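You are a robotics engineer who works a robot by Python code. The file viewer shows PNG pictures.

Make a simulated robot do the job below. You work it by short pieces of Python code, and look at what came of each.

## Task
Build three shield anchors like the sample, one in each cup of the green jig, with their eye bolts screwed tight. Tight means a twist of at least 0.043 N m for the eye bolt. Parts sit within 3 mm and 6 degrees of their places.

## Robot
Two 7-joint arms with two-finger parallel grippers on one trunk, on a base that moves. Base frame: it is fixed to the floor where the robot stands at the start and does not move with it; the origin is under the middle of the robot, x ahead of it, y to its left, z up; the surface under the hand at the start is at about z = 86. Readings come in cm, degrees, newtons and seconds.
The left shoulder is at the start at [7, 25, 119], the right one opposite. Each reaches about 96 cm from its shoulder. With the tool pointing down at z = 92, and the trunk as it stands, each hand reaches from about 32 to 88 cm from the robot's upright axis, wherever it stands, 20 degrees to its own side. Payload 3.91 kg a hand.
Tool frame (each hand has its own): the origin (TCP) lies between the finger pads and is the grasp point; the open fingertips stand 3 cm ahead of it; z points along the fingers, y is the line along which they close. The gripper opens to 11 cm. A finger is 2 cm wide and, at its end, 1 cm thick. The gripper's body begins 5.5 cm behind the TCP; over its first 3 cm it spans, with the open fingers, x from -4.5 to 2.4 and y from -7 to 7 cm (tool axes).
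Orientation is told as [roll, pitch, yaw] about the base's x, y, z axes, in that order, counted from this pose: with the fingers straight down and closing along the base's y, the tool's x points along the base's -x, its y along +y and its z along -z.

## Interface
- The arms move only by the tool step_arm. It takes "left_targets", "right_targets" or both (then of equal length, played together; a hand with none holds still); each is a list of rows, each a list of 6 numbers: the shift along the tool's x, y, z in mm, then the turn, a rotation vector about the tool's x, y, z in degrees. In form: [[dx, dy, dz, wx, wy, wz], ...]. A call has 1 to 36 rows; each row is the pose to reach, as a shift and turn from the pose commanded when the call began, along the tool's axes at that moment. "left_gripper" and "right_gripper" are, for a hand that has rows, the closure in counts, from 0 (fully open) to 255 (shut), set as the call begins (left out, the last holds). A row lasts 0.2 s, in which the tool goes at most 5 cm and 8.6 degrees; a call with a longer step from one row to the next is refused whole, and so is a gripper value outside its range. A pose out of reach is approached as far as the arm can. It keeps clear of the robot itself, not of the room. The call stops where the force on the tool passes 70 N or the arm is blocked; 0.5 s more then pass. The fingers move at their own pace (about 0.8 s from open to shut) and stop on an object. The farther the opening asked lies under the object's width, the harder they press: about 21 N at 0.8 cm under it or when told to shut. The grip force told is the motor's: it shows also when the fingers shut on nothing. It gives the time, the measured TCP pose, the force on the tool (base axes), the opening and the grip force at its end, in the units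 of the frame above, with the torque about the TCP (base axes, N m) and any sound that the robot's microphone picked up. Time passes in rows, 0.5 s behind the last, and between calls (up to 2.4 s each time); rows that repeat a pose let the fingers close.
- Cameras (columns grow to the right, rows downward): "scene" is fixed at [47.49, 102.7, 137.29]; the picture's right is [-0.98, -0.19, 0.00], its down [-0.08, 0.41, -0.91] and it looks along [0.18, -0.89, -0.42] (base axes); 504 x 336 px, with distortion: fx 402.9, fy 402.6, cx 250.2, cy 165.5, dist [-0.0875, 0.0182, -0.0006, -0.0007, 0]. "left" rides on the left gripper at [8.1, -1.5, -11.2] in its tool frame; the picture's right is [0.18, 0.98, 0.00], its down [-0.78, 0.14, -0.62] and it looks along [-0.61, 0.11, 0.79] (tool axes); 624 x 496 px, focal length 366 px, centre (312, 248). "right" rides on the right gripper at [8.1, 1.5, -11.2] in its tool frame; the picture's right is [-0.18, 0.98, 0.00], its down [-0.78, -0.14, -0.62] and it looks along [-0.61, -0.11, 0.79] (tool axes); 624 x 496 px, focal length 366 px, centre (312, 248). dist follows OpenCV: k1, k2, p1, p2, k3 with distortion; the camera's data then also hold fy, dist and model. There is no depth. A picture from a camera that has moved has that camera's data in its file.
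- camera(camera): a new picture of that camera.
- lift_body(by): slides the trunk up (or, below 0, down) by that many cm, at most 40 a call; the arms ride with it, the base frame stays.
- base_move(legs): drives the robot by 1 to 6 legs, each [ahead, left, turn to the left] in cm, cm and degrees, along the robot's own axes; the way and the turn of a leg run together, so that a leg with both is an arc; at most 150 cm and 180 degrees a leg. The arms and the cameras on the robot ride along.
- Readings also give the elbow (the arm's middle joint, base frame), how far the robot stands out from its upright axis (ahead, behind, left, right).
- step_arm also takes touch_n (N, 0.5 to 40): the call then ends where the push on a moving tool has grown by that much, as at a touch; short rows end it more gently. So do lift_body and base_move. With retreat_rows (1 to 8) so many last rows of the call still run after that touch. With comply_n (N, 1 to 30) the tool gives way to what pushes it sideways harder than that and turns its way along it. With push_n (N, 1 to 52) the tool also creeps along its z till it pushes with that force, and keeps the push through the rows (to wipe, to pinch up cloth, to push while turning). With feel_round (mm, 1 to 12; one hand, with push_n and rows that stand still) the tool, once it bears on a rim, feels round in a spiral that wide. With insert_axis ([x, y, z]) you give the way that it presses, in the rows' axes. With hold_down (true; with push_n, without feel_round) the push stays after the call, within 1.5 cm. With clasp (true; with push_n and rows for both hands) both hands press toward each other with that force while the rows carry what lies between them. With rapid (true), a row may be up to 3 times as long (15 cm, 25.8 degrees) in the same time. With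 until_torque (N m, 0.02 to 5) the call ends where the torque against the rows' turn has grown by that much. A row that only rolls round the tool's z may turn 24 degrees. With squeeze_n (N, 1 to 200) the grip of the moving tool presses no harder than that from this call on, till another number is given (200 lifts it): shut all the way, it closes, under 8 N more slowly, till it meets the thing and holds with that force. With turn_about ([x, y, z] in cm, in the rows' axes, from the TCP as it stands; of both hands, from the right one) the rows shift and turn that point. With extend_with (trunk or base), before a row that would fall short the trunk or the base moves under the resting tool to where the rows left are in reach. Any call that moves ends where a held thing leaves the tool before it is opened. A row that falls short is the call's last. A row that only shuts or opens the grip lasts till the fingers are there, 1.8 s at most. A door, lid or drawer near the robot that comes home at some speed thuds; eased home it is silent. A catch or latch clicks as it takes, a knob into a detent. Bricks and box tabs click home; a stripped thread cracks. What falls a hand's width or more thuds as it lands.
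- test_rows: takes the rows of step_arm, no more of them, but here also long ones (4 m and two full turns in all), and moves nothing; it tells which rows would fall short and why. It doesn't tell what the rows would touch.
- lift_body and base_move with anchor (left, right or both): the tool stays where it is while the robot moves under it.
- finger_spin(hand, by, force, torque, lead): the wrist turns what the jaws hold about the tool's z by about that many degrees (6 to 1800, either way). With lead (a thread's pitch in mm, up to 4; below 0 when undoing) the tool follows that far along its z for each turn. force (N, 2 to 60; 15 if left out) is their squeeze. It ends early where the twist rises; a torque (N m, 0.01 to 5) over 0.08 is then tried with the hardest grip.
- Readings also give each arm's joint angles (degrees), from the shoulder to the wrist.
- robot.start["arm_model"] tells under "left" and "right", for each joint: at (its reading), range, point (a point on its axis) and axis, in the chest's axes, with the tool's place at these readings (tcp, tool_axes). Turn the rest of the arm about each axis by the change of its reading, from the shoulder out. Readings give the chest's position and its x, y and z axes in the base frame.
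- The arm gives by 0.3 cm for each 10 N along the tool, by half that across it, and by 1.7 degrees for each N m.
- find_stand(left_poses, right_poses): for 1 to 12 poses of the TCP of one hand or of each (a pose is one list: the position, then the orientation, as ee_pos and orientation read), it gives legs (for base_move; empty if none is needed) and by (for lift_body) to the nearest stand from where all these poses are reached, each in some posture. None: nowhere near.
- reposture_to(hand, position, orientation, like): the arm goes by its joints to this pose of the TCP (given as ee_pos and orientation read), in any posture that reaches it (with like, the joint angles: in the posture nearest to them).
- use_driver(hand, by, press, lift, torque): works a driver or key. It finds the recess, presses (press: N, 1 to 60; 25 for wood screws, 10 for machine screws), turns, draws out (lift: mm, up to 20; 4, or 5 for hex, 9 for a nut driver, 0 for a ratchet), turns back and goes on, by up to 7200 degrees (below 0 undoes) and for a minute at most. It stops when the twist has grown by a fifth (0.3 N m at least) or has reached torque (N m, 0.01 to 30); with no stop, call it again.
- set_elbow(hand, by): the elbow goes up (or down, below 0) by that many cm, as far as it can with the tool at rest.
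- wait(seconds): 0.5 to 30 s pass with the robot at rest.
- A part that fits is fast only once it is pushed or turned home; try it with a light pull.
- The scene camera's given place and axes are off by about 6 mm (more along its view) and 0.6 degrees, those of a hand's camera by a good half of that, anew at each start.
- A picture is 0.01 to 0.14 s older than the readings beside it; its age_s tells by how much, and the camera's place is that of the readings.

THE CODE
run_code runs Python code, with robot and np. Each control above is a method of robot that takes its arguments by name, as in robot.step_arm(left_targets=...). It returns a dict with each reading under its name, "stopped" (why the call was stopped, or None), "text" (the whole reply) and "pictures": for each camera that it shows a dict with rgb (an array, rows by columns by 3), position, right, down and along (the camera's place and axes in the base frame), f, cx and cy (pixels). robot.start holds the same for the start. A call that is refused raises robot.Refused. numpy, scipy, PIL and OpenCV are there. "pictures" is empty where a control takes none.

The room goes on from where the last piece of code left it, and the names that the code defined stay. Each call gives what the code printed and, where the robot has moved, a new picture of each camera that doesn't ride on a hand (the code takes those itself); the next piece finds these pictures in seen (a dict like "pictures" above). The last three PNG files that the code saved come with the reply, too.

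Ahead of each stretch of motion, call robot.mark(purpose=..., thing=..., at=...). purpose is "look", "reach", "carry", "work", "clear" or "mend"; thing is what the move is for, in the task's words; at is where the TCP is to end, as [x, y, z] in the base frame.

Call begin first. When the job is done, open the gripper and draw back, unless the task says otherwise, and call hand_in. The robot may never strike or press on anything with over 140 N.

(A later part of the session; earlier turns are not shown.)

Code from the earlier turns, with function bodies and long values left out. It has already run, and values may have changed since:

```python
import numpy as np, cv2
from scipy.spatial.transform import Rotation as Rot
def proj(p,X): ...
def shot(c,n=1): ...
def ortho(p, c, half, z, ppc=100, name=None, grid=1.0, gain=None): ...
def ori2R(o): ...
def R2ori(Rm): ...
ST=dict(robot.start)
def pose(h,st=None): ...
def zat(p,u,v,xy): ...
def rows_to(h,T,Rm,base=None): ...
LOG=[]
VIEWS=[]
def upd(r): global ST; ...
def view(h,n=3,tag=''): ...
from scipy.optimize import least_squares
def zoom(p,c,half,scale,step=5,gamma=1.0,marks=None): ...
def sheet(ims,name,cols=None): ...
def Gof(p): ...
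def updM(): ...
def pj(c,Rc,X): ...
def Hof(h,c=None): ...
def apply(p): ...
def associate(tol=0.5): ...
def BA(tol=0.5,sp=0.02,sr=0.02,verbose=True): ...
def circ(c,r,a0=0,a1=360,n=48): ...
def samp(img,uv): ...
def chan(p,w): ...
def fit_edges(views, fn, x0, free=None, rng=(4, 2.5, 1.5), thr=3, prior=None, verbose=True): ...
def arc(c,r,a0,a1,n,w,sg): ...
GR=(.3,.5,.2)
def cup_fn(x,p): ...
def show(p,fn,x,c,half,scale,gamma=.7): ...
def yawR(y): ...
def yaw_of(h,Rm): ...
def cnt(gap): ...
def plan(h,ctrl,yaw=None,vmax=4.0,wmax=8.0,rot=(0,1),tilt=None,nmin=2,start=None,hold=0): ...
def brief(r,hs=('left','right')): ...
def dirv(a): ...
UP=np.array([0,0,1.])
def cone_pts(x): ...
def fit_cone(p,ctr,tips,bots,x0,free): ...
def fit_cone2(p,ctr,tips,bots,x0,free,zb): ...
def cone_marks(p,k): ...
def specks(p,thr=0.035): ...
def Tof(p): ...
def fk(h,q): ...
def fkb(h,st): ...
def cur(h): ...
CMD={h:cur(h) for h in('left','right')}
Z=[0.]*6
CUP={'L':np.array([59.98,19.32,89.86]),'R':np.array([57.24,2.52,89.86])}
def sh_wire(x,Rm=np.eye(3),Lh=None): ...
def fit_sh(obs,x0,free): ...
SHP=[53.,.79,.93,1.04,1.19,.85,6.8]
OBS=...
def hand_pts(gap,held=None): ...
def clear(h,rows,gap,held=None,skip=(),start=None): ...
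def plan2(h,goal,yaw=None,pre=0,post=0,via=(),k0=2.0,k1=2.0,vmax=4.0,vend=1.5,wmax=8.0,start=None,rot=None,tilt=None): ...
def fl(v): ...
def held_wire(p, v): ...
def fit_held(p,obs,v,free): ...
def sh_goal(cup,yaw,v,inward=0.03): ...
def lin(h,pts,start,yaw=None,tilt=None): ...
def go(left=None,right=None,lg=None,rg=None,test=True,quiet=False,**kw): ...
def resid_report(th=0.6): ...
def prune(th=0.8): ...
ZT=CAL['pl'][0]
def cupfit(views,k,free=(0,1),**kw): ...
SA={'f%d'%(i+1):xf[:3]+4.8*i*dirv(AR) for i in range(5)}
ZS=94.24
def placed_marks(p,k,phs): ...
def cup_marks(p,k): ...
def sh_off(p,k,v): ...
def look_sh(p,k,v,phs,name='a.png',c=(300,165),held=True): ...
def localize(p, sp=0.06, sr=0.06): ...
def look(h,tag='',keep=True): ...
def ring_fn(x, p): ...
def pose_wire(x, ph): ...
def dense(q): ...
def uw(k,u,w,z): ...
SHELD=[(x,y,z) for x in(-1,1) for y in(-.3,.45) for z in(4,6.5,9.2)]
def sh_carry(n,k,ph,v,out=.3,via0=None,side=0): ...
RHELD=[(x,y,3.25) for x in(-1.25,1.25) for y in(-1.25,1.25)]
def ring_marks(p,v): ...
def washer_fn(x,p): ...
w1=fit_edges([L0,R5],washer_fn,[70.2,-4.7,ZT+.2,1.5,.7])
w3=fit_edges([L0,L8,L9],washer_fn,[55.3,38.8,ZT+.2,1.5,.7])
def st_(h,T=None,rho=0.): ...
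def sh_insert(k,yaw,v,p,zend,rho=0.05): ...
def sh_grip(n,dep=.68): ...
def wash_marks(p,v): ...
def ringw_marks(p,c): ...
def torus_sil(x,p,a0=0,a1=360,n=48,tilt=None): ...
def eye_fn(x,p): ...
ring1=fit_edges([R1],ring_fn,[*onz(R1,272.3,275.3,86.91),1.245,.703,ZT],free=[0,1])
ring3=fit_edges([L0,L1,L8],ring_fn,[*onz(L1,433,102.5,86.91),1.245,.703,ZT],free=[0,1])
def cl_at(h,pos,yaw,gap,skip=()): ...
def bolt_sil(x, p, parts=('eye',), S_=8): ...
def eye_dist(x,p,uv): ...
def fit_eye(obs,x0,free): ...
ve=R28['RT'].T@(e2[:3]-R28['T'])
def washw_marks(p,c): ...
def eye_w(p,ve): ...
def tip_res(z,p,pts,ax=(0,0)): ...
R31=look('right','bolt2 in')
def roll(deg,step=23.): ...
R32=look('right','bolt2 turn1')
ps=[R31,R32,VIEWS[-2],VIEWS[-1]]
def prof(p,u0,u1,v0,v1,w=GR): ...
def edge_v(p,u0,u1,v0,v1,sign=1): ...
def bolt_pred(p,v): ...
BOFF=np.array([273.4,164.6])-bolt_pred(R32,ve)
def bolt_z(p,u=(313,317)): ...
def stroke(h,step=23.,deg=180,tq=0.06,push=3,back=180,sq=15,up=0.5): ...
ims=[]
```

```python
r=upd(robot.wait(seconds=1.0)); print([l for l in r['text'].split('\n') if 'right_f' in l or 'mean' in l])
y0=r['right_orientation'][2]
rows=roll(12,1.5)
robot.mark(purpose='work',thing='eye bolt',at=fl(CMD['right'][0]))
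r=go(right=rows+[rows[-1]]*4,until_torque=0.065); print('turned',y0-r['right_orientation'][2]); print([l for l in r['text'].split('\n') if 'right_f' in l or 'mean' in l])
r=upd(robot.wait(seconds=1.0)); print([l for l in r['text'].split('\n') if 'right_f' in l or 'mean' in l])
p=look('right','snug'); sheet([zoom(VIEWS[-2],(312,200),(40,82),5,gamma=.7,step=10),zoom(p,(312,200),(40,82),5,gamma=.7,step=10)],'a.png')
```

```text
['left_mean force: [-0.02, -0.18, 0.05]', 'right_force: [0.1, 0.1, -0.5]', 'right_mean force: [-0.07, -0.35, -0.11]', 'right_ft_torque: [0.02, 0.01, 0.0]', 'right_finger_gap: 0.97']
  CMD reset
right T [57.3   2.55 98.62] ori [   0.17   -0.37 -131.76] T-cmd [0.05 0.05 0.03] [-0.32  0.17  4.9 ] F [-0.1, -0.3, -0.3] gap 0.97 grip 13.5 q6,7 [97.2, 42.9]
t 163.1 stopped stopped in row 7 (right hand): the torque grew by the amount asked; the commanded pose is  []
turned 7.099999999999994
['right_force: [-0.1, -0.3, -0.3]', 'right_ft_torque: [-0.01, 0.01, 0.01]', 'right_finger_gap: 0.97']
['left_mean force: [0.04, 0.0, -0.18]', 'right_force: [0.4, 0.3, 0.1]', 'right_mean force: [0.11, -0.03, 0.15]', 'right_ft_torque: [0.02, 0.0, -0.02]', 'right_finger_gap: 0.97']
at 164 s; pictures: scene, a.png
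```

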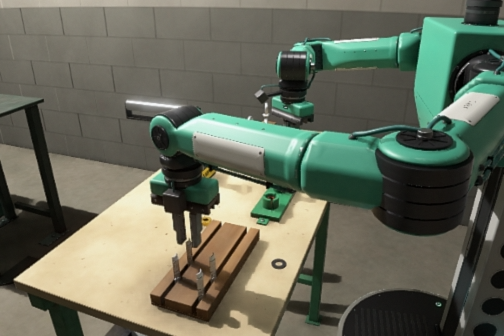

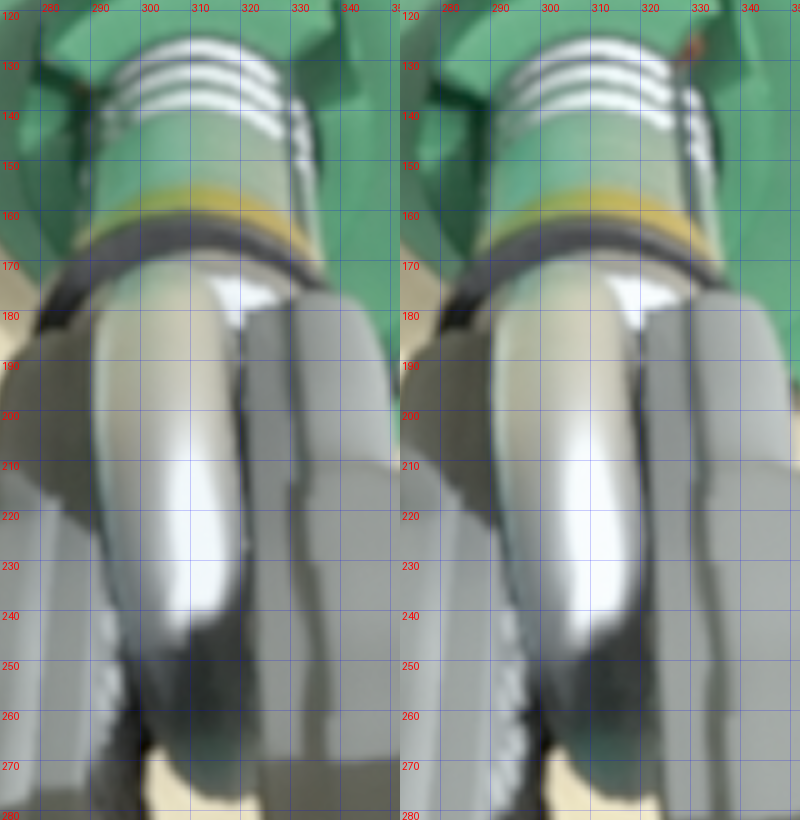

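```python
def tq_mean(h,n=8):
    v=[]
    for i in range(n): r=upd(robot.wait(seconds=0.5)); v.append(r[h+'_ft_torque'][2])
    print('tz',v,'mean',round(np.mean(v),3)); return np.mean(v)
y0=ST['right_orientation'][2]
rows=roll(6,1.5)
r=go(right=rows,until_torque=0.10); print('turned',y0-r['right_orientation'][2],r['right_ft_torque'])
tq_mean('right',6)
print('earlier free tz',np.mean([l['right_ft_torque'][2] for l in LOG[:50]]),np.std([l['right_ft_torque'][2] for l in LOG[:50]]))
p=look('right','snug2'); sheet([zoom(VIEWS[-2],(312,200),(40,82),5,gamma=.7,step=10),zoom(p,(312,200),(40,82),5,gamma=.7,step=10)],'a.png')
```

```text
CMD reset
right T [57.27  2.5  98.58] ori [   0.18   -0.43 -133.15] T-cmd [-0.03 -0.04 -0.04] [-0.03  0.08  4.6 ] F [-0.1, -0.1, 0.1] gap 0.97 grip 13.5 q6,7 [97.2, 44.3]
t 164.9 stopped stopped in row 3 (right hand): the torque grew by the amount asked; the commanded pose is  []
turned 1.299999999999983 [0.04, 0.03, 0.1]
tz [0.09, 0.08, 0.14, 0.09, 0.06, 0.09] mean 0.092
earlier free tz 0.0007999999999999999 0.02365079279855117
at 168 s; pictures: scene, a.png
```

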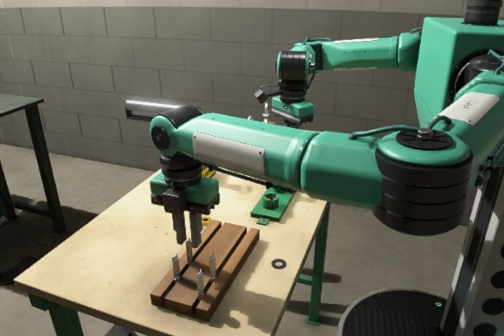

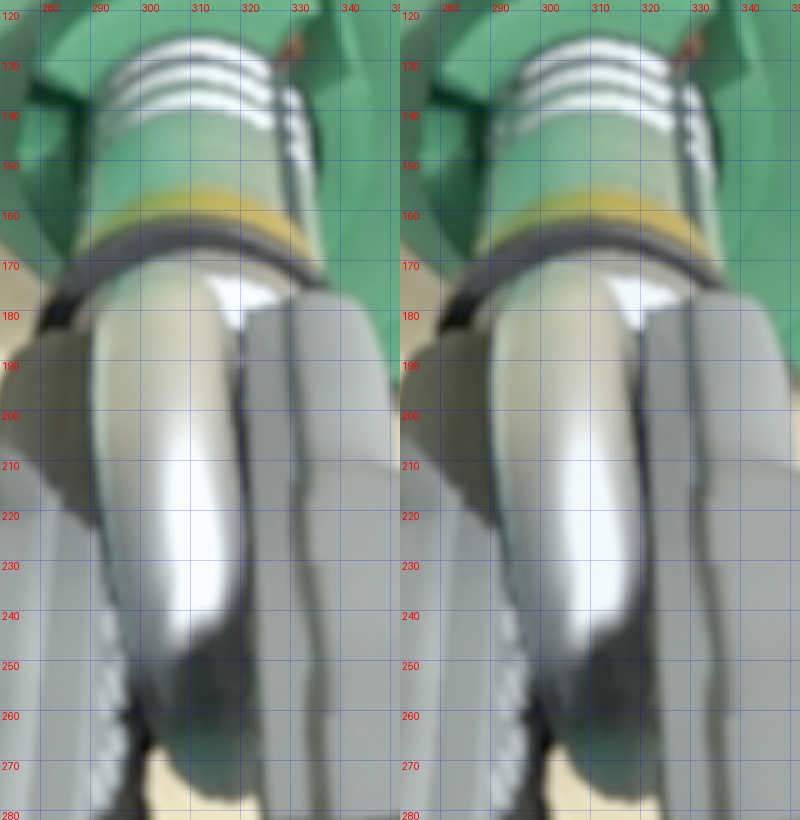

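```python
robot.mark(purpose='clear',thing='eye bolt',at=fl(CMD['right'][0]))
r=go([[0,-0.7,0.6,0,0,0]],[Z],lg=0,rg=3.8,squeeze_n=10)
L40=look('left','b3 held'); R33=look('right','bolt2 released')
vb=np.array([*(L40['RT'].T@(SA['b3']-L40['T'])),0,0,6.87]); print(vb)
sheet([zoom(L40,(310,175),(25,50),8,gamma=.8,step=0,marks=[proj(L40,w) for w in held_wire(L40,vb)]),zoom(R33,(312,200),(45,82),5,gamma=.7,step=10,marks=cup_marks(R33,'R'))],'a.png')
OBS['inR']=(*CUP['R'][:2],2.25,99.6)
vb[1]=-.75; vb[3]=.4
rl,g=sh_carry('b3','M',50.8,vb,via0=[66,28,101])
gR=np.array([ring1[0],ring1[1],91.0])
rr=plan2('right',gR,yaw=-170,pre=4.6,post=2,k0=2,k1=14,via=[[68,-12,105]],vmax=4.2); print(len(rr)); clear('right',rr,3.8,skip=('inR',))
print(robot.test_rows(left_targets=rl+[rl[-1]]*max(0,len(rr)-len(rl)),right_targets=rr+[rr[-1]]*max(0,len(rl)-len(rr)))['text'])
```

```text
left T [71.28 44.58 95.88] ori [ 0.25  0.17 80.8 ] T-cmd [-0.01 -0.09  0.11] [-0.14  0.27  0.01] F [0.0, 0.3, -0.5] gap 0.49 grip 7.7 q6,7 [87.3, -72.1]
right T [57.36  2.62 98.65] ori [   0.08   -0.45 -133.04] T-cmd [0.09 0.12 0.07] [0.05 0.08 0.11] F [-0.4, 0.1, 0.3] gap 3.85 grip 0.1 q6,7 [97.3, 44.1]
t 168.9 stopped  []
[-0.065 -0.765  2.339  0.     0.     6.87 ]
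left clear [('cupM', 0.4), ('cupL', 1.4), ('b4', 2.9)]
19 [[61.2, 15.0, 100.3], [60.1, 12.9, 99.9], [59.3, 11.7, 99.5]]
16
right clear [('brack3', 3.2), ('brack4', 3.4), ('bolt3_1', 3.5)]
every row is in reach
at 169 s; pictures: scene, a.png
```

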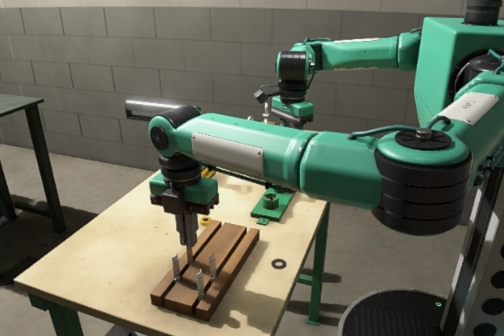

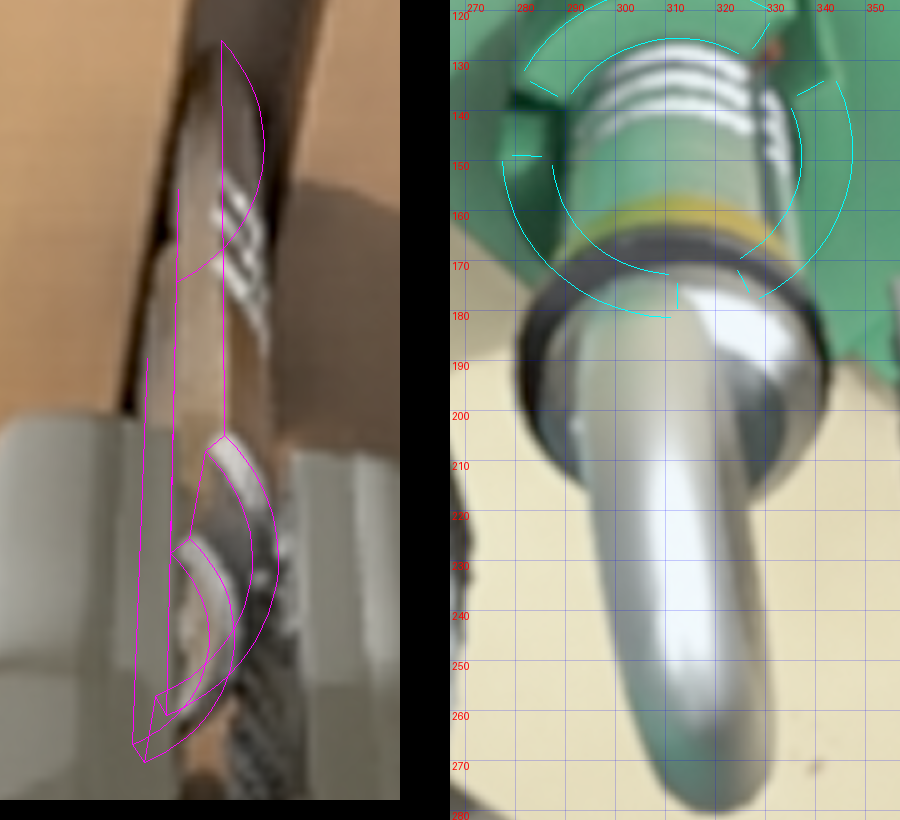

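```python
robot.mark(purpose='carry',thing='shield',at=fl(g))
r=go(rl,rr)
L41=look('left','b3 over M'); sh_off(L41,'M',vb); look_sh(L41,'M',vb,[290.8,170.8],c=(298,160))
R34=look('right','over ring1'); x1=fit_edges([R34],ring_fn,ring1,free=[0,1]); print('ring in tool',R34['RT'].T@(x1[:3]-R34['T']),R34['nm'])
sheet([zoom(R34,(310,185),(55,45),6,step=0,marks=[proj(R34,a[0]) for a in ring_fn(x1,R34)])],'b.png')
```

```text
left T [59.25 11.67 99.5 ] ori [  0.07   0.07 -39.03] T-cmd [-0.01 -0.05 -0.01] [0.1  0.01 0.17] F [0.6, -0.6, -1.1] gap 0.48 grip 11.1 q6,7 [91.9, -139.5]
right T [ 78.13 -30.07  91.03] ori [  -0.08   -0.02 -169.91] T-cmd [0.06 0.08 0.03] [0.08 0.04 0.09] F [-0.2, 0.8, -0.1] gap 3.85 grip 0.1 q6,7 [87.0, 27.1]
t 173.8 stopped  []
foot z 90.36 cup from axis (tangential, outward) [-0.125 -0.29 ] T [59.181 11.799 99.571] specks 17
fit [ 78.052 -30.165  86.91    1.245   0.703  85.89 ] n 52 med 0.25
ring in tool [-0.091  0.091  4.116] 0
at 174 s; pictures: scene, a.png, b.png
```

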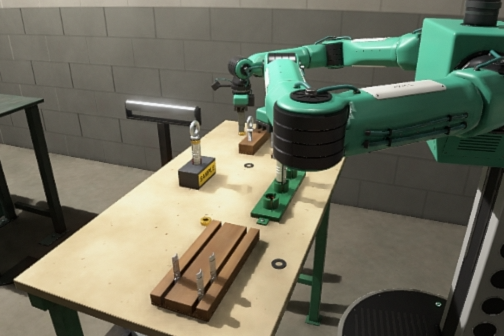

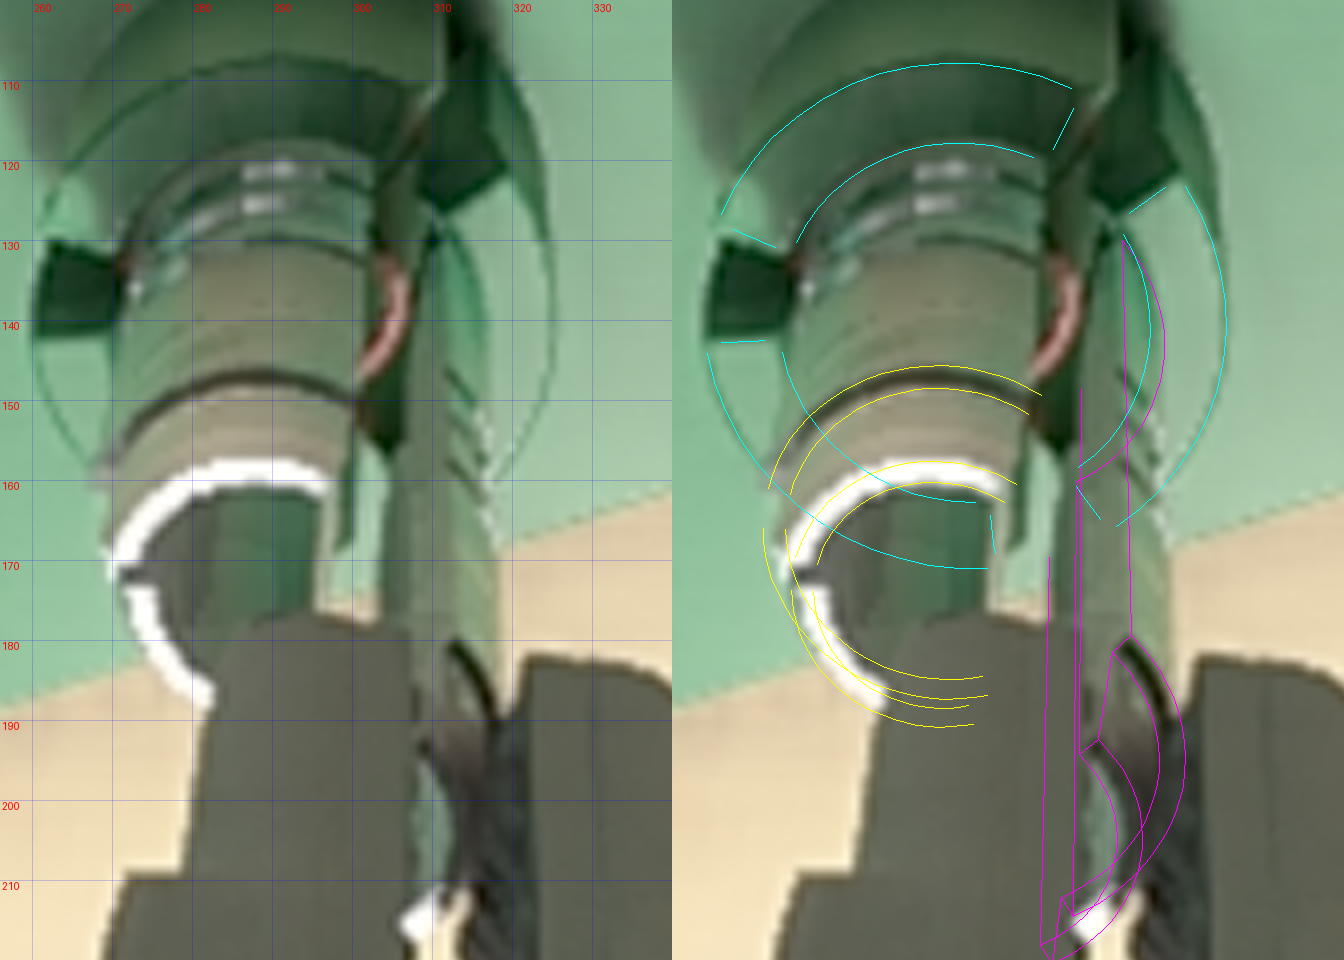

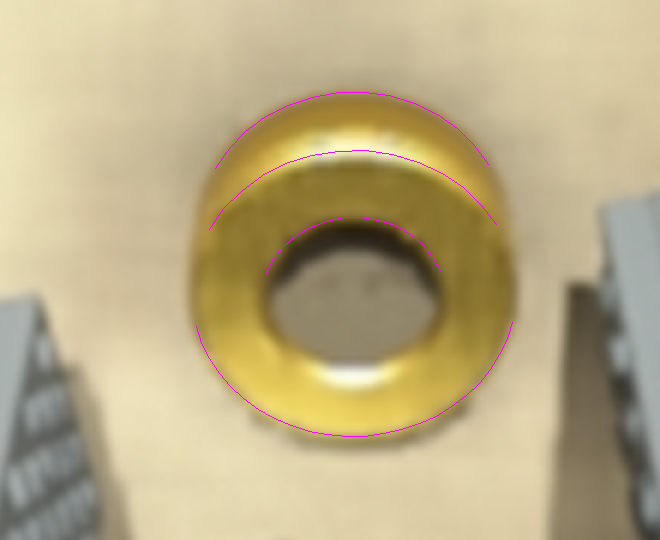

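```python
vb[3]=.6
r,g=sh_insert('M',-39.2,vb,L41,ZS+3.22,rho=.25)
L42=look('left','b3 in M'); sh_off(L42,'M',vb); look_sh(L42,'M',vb,[290.8,170.8],c=(298,170))
```

```text
left T [59.02 11.5  97.43] ori [  0.12   0.1  -39.02] T-cmd [-0.09  0.   -0.02] [0.16 0.   0.18] F [0.3, 0.5, 0.0] gap 0.48 grip 11.2 q6,7 [90.5, -139.2]
t 175.3 stopped  []
foot z 88.23 cup from axis (tangential, outward) [-0.11   0.001] T [59.023 11.57  97.442] specks 15
at 175 s; pictures: scene, a.png
```

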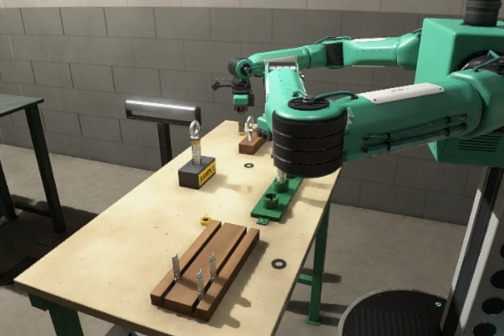

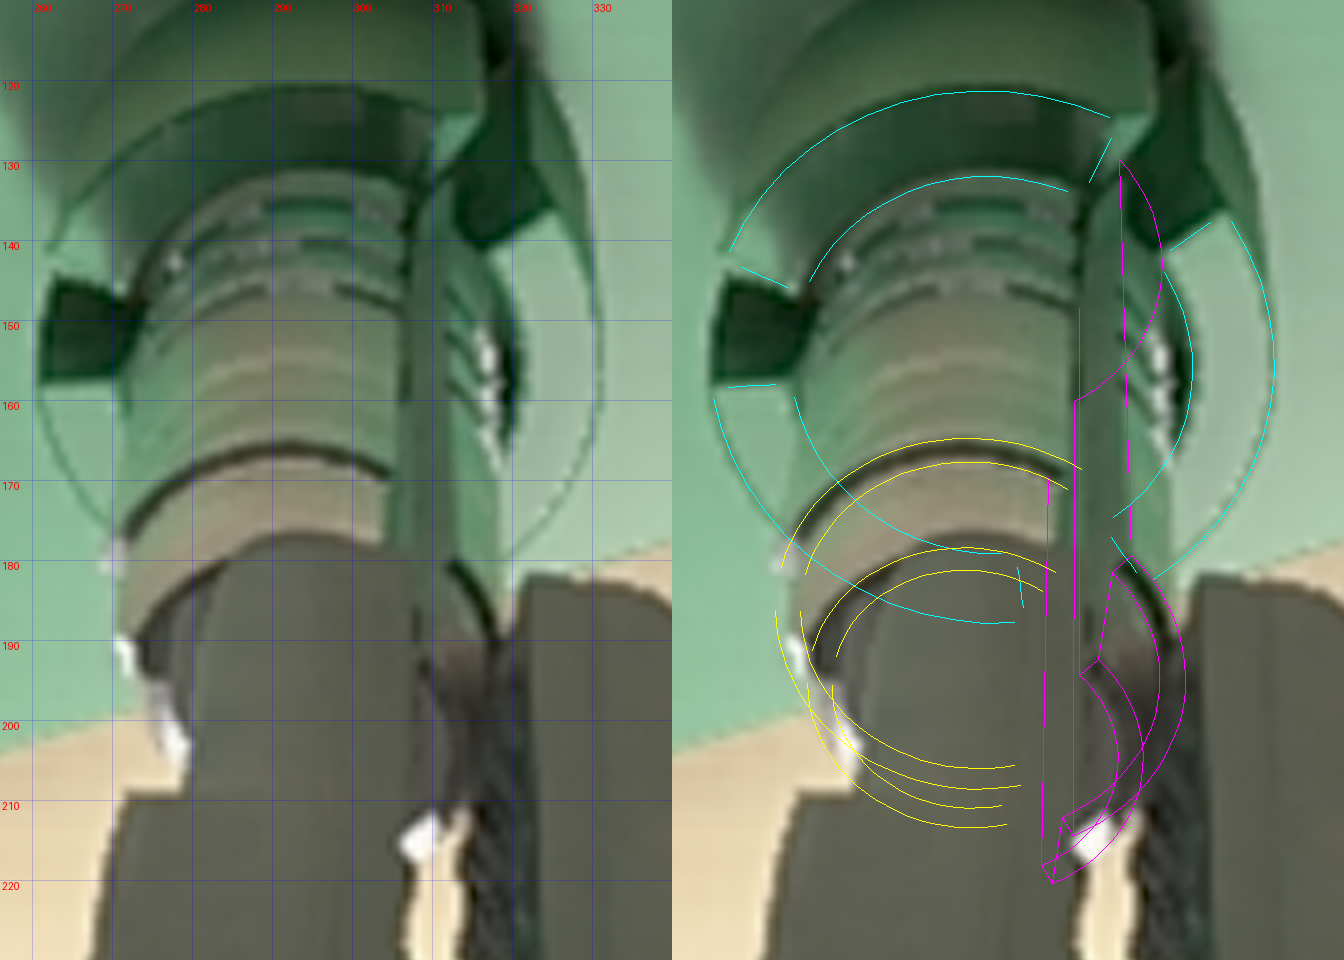

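```python
gR=np.array([x1[0],x1[1],ZT+3.28]); st=st_('right',R34['T'],.1)
robot.mark(purpose='reach',thing='yellow cap',at=fl(gR))
r=go([Z],lin('right',[gR+UP*.9,gR],st,-170),lg=0.95)
L43=look('left','b3 released'); look_sh(L43,'M',vb,[290.8,170.8,50.8],c=(298,170),held=False)
R35=look('right','at ring1'); x1=fit_edges([R35],ring_fn,x1,free=[0,1]); print('ring in tool',R35['RT'].T@(x1[:3]-R35['T']),R35['nm'])
sheet([zoom(R35,(310,195),(55,45),6,step=0,marks=[proj(R35,a[0]) for a in ring_fn(x1,R35)])],'b.png')
```

```text
left T [59.01 11.48 97.47] ori [  0.06   0.13 -39.02] T-cmd [-0.08 -0.02  0.03] [0.11 0.06 0.16] F [-1.0, 0.8, 0.3] gap 0.92 grip 0.0 q6,7 [90.6, -139.2]
right T [ 78.07 -30.26  89.15] ori [  -0.05   -0.02 -169.93] T-cmd [ 0.03 -0.09 -0.02] [0.04 0.03 0.07] F [0.0, 0.2, 0.0] gap 3.85 grip 0.0 q6,7 [85.5, 26.8]
t 176.3 stopped  []
fit [ 78.161 -30.197  86.91    1.245   0.703  85.89 ] n 56 med 0.44
ring in tool [ 0.096 -0.041  2.237] 0
at 177 s; pictures: scene, a.png, b.png
```

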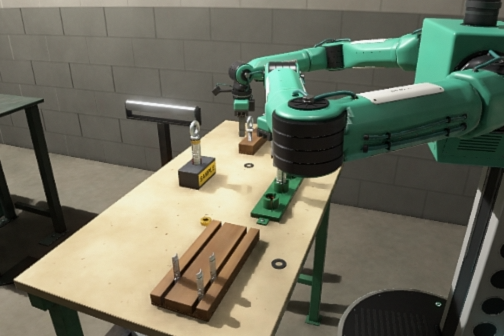

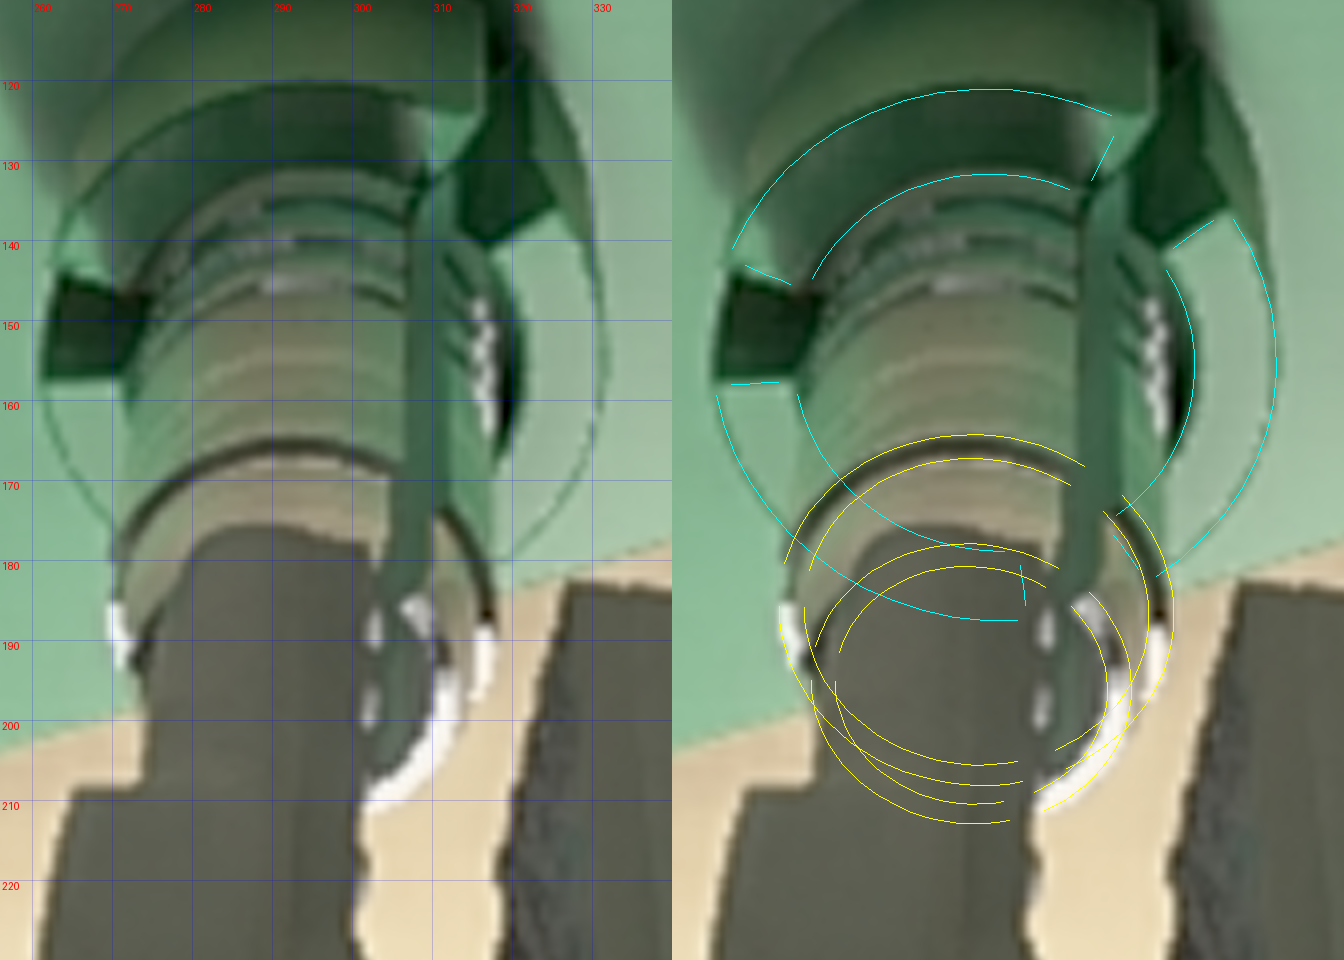

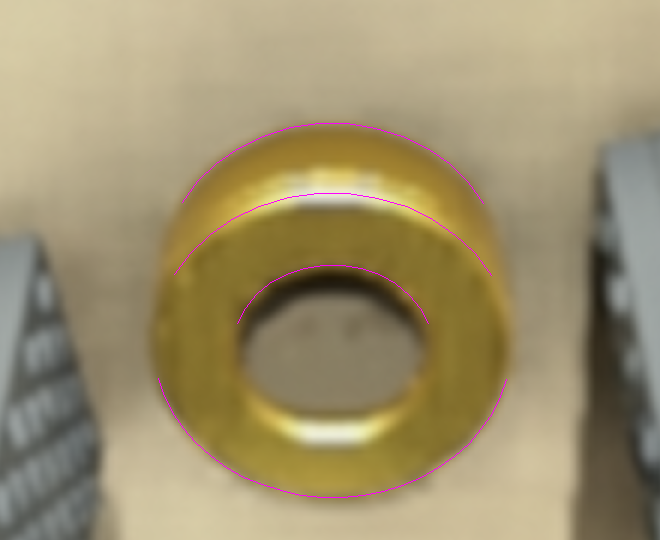

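```python
r=go(right=[Z],rg=0,squeeze_n=10)
R36=look('right','ring1 held'); x1=fit_edges([R36],ring_fn,x1,free=[0,1]); vr=R36['RT'].T@(x1[:3]-R36['T']); print('ring in tool',vr)
gL=sh_grip('f4'); rl=plan2('left',gL,yaw=80.8,pre=.8,post=1.6,k0=1.5,k1=1.5,vend=1.0); assert clear('left',rl,2.0,skip=('f4','inM'))>1
yM=-100; gR=CUP['M']*[1,1,0]-yawR(yM)@[vr[0],vr[1],0]+UP*(ZS+.5+vr[2]+1.03)
rr=plan2('right',gR,yaw=yM,pre=2,post=.8,k0=13,k1=3,via=[[76,-8,104],[66,9,102]],vmax=4,rot=(.3,.92)); print(len(rl),len(rr)); assert clear('right',rr,2.5,RHELD,skip=('inM',))>1
robot.mark(purpose='carry',thing='yellow cap',at=fl(gR))
r=go(rl,rr,lg=2.0)
L44=look('left','at f4'); R37=look('right','ring1 over M')
print('shield in tool',L44['RT'].T@(SA['f4']-L44['T']),L44['nm'])
print('cup in tool',R37['RT'].T@(CUP['M']*[1,1,0]+UP*ZS-R37['T']),R37['nm'],R37['d'])
sheet([zoom(R37,(310,180),(48,65),7,gamma=.7,step=10),zoom(R37,(310,180),(48,65),7,gamma=.7,step=0,marks=ring_marks(R37,vr)+cup_marks(R37,'M')+placed_marks(R37,'M',[50.8,170.8,290.8]))],'a.png')
zoom(L44,(310,180),(30,45),8,gamma=.8,marks=[proj(L44,w) for w in sh_wire([*SA['f4'],170.8,*SHP])]).save('b.png')
```

```text
right T [ 78.07 -30.16  89.15] ori [   0.02   -0.02 -169.92] T-cmd [ 0.01  0.03 -0.01] [-0.03  0.01  0.07] F [-0.3, -0.3, -0.9] gap 2.51 grip 10.4 q6,7 [85.5, 26.9]
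t 178.0 stopped  []
fit [ 78.18  -30.137  86.91    1.245   0.703  85.89 ] n 55 med 0.42
ring in tool [ 0.114 -0.006  2.239]
left clear [('b4', 2.8), ('f5', 2.9), ('inR', 3.6)]
18 18
right clear [('bolt3_c', 3.4), ('brack4', 3.4), ('bolt1_3', 3.4)]
left T [65.92 47.92 95.78] ori [ 0.06  0.23 80.56] T-cmd [ 0.21 -0.11 -0.02] [-0.22  0.1  -0.24] F [0.6, -0.2, -0.6] gap 1.91 grip 0.1 q6,7 [86.8, -73.2]
right T [58.63 10.83 97.87] ori [   0.09    0.07 -100.17] T-cmd [ 0.01  0.08 -0.14] [ 0.05 -0.1  -0.17] F [-0.1, 0.9, 0.5] gap 2.49 grip 10.9 q6,7 [94.5, 11.1]
t 182.7 stopped  []
shield in tool [-0.05  -0.621  2.309] 5
cup in tool [ 0.019 -0.007  3.635] 4 [0.003 0.009 0.003 0.007 0.005 0.031]
at 183 s; pictures: scene, a.png, b.png
```

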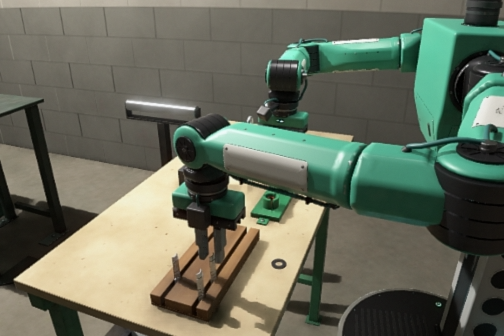

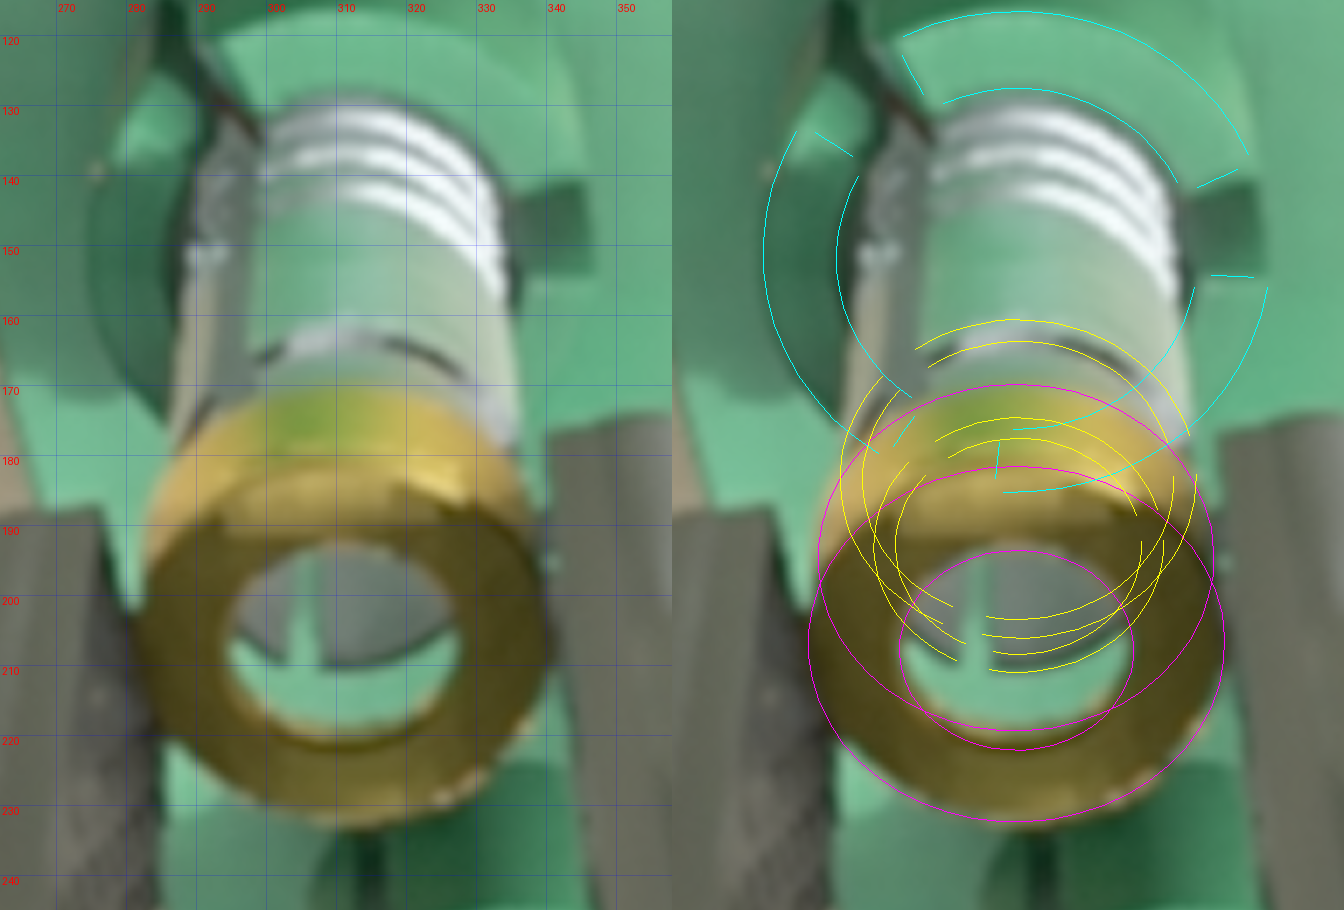

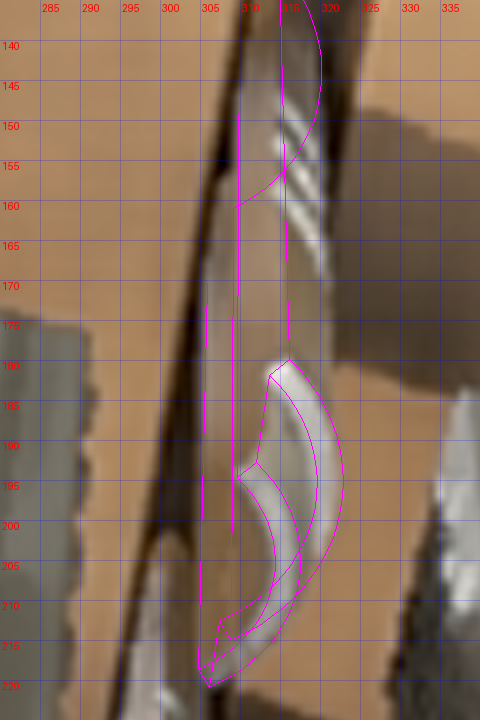

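```python
g=CUP['M']*[1,1,0]-yawR(yM)@[vr[0],vr[1],0]+UP*96.4
st=st_('right',R37['T'],.1); mid=g.copy(); mid[2]=st[0][2]-.25
robot.mark(purpose='carry',thing='yellow cap',at=fl(g))
r=go(right=lin('right',np.linspace(mid,g,6),st,yM),touch_n=4)
R38=look('right','ring1 on M')
print('T',R38['T'],'cup in tool',R38['RT'].T@(CUP['M']*[1,1,0]+UP*ZS-R38['T']),R38['nm'])
sheet([zoom(R38,(310,190),(48,60),7,gamma=.7,step=10),zoom(R38,(310,190),(48,60),7,gamma=.7,step=0,marks=ring_marks(R38,vr)+cup_marks(R38,'M'))],'a.png')
```

```text
right T [58.76 10.83 96.73] ori [   0.1     0.06 -100.15] T-cmd [0.14 0.09 0.32] [ 0.04 -0.11 -0.15] F [-0.6, 0.5, 0.2] gap 2.49 grip 10.3 q6,7 [93.7, 10.9]
t 184.7 stopped stopped in row 6 (right hand): the force on the tool changed by as much as was asked; the  []
T [58.746 10.836 96.732] cup in tool [ 0.001 -0.113  2.492] 5
at 185 s; pictures: scene, a.png
```

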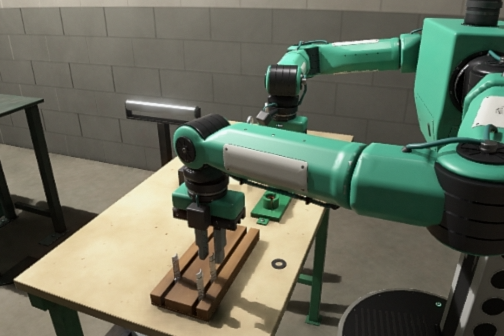

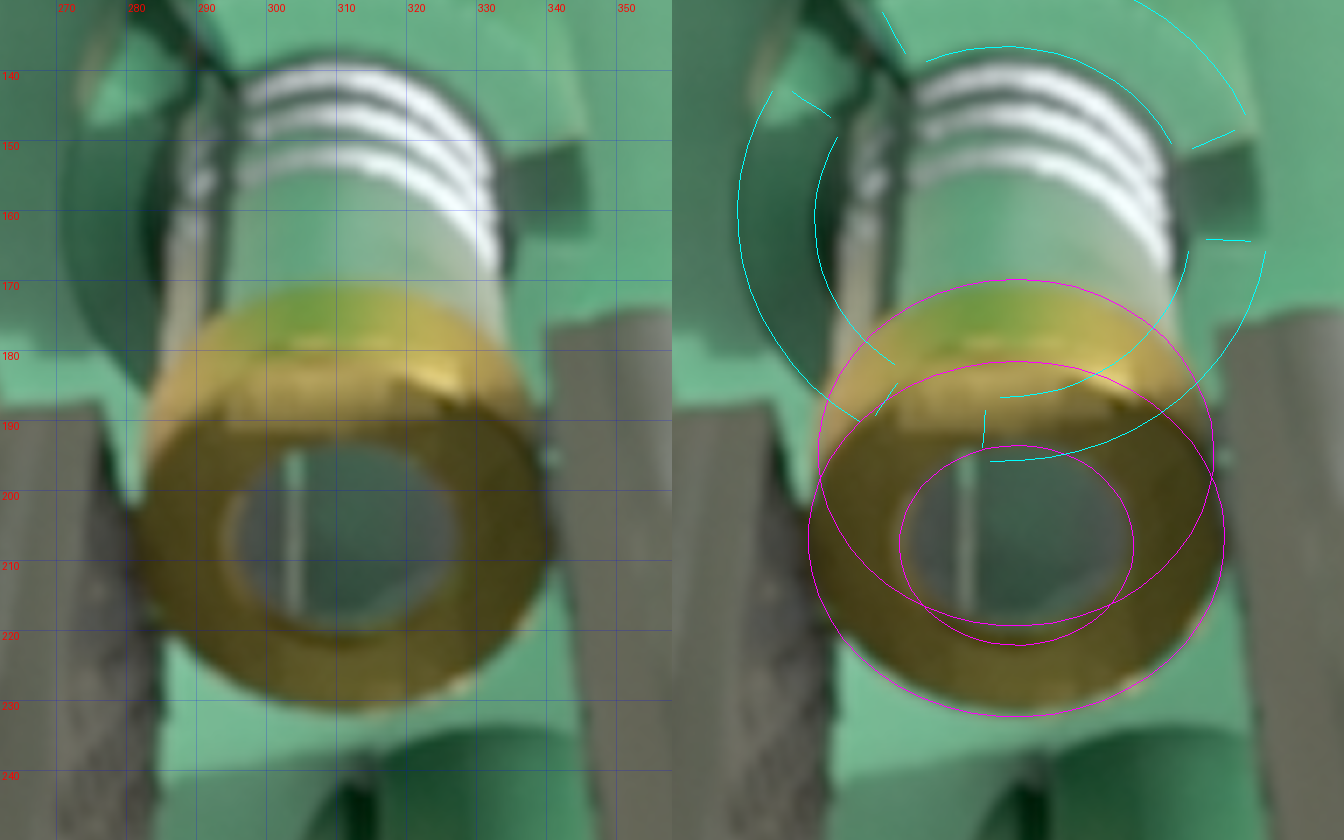

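```python
robot.mark(purpose='reach',thing='shield',at=fl(sh_grip('f4')))
r=go(left=[[0,0.9,0,0,0,0]],right=[Z],lg=0,rg=4.2,squeeze_n=10)
pl=look('left','f4grip'); pr=look('right','capMrel')
vb=[*(pl['RT'].T@(SA['f4']-pl['T'])),0,0,6.87]; print(np.round(vb,2)); vb[1]=-.75; vb[3]=.5
cM=np.array([*CUP['M'][:2],94.43])
xc=fit_edges([pr],ring_fn,[*cM,1.245,.70,93.40],free=[0,1]); print('cap off',xc[:2]-CUP['M'][:2])
uv=proj(pr,cM)[0]
sheet([zoom(pr,uv,(50,60),6,gamma=.7,step=0),zoom(pr,uv,(50,60),6,gamma=.7,step=0,marks=ringw_marks(pr,xc[:3])+cup_marks(pr,'M'))],'a.png')
sheet([zoom(pl,(300,165),(42,60),7,gamma=.7,step=10),zoom(pl,(300,165),(42,60),7,gamma=.7,step=0,marks=[proj(pl,w) for w in held_wire(pl,vb)])],'b.png')
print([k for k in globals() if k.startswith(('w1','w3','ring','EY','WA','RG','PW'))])
```

```text
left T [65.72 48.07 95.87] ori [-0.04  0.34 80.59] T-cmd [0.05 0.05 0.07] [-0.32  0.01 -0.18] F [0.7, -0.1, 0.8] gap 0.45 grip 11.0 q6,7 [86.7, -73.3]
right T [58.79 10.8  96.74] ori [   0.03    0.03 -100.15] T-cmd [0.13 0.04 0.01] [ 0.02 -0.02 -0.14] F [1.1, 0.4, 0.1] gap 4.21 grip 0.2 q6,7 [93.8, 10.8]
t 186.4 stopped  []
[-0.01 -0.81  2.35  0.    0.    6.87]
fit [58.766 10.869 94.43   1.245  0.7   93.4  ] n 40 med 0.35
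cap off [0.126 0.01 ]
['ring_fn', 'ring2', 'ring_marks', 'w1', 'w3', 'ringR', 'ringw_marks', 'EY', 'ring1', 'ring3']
at 186 s; pictures: scene, a.png, b.png
```

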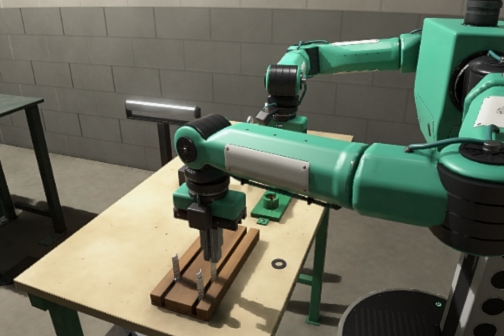

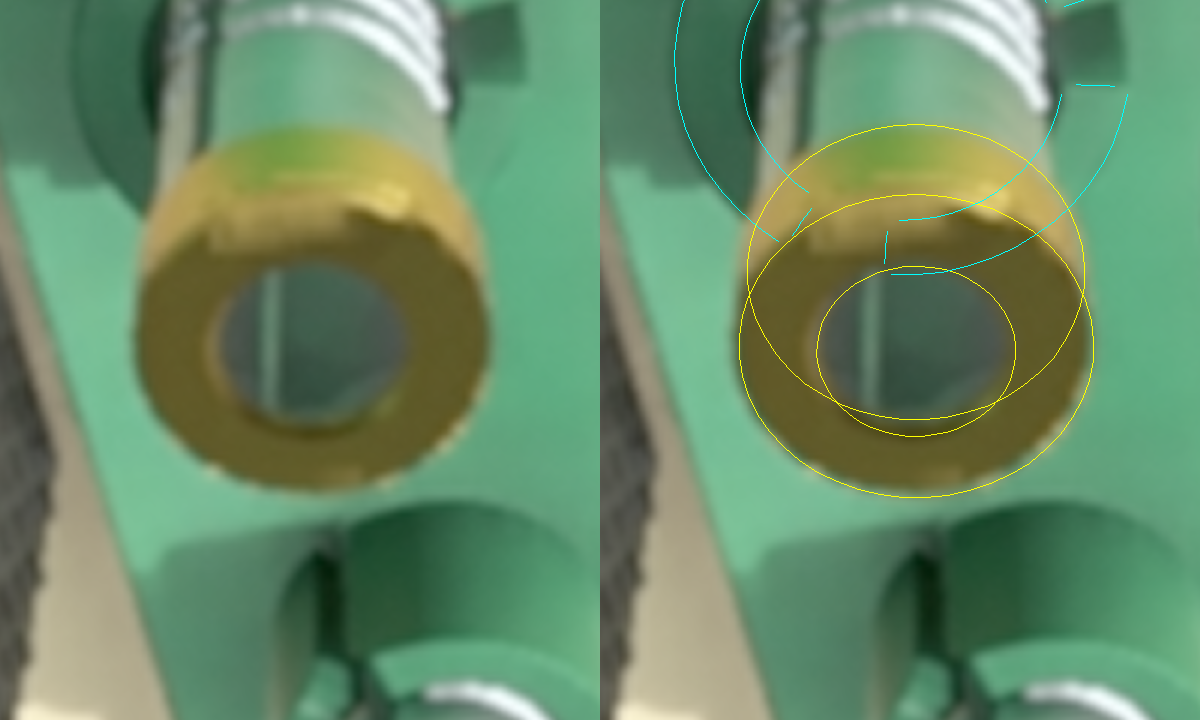

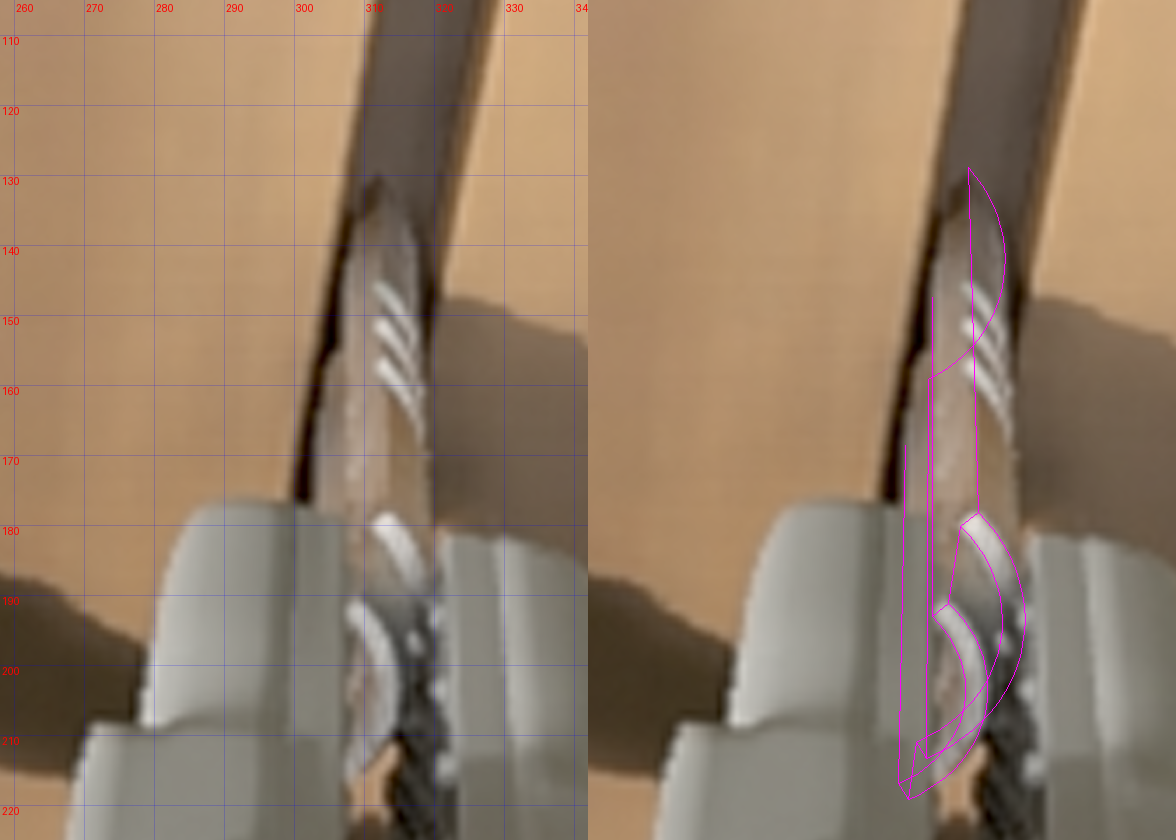

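```python
print(w1,w3,ring3)
OBS['inM']=(*CUP['M'][:2],1.3,94.45); OBS.pop('f4',None)
yaw=200.8; g=sh_goal(CUP['L'],yaw,vb); g[2]=90.35+vb[2]+vb[5]
rl=plan2('left',g,yaw=yaw,pre=2.4,post=.8,k0=3.5,k1=1.5,vend=1.0); print(len(rl),np.round(plan2.pts,1).tolist())
clear('left',rl,.5,SHELD,skip=('srack',))
yW=-85; gw=np.array([w1[0],w1[1],ZT+4.5])
rr=plan2('right',gw,yaw=yW,pre=1.6,post=2.0,k0=2.5,k1=6.0); print(len(rr),np.round(plan2.pts,1).tolist())
clear('right',rr,4.2,skip=('inM',)); clear('right',rr,4.2)
for y_ in(-70,-80,-90,-100):
    q=lin('right',[gw,[gw[0],gw[1],ZT+2.75]],(gw,yawR(y_))); print(y_,end=' '); clear('right',q,4.2,start=(gw,yawR(y_)))
```

```text
[70.298 -4.705 86.006  1.527  0.634] [55.206 38.934 85.989  1.523  0.647] [73.641 27.482 86.91   1.245  0.703 85.89 ]
19 [[65.7, 48.0, 96.8], [65.7, 48.0, 98.0], [65.4, 46.6, 99.4], [65.0, 44.4, 100.0], [64.7, 42.4, 100.4], [64.3, 40.5, 100.6], [64.0, 38.8, 100.8], [63.7, 37.0, 101.0], [63.4, 35.3, 101.1], [63.0, 33.6, 101.2], [62.7, 32.0, 101.2], [62.4, 30.3, 101.2], [62.1, 28.5, 101.3], [61.8, 26.7, 101.3], [61.4, 24.9, 101.2], [61.1, 22.9, 101.1], [60.7, 20.7, 101.0], [60.3, 18.7, 100.6], [60.3, 18.5, 99.6]]
left clear [('cupL', 0.5), ('f5', 2.8), ('b4', 3.6)]
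9 [[58.7, 10.8, 98.3], [59.9, 9.2, 99.3], [62.0, 6.4, 99.2], [64.2, 3.4, 98.6], [66.5, 0.4, 97.7], [68.6, -2.4, 96.1], [70.0, -4.3, 94.0], [70.3, -4.7, 91.9], [70.3, -4.7, 90.4]]
right clear [('inR', 0.3), ('cupM', 4.2), ('bolt1_4', 5.6)]
right clear [('inR', 0.3), ('inM', 0.7), ('cupM', 4.2)]
-70 right clear [('inR', 3.6), ('sblock', 4.5), ('bolt1_4', 5.6)]
-80 right clear [('sblock', 4.9), ('inR', 5.3), ('bolt1_4', 5.7)]
-90 right clear [('sample', 4.7), ('inR', 5.4), ('bolt1_4', 5.4)]
-100 right clear [('sample', 3.3), ('bolt1_4', 4.9), ('inR', 5.2)]
at 186 s; pictures: none, as the robot has not moved
```

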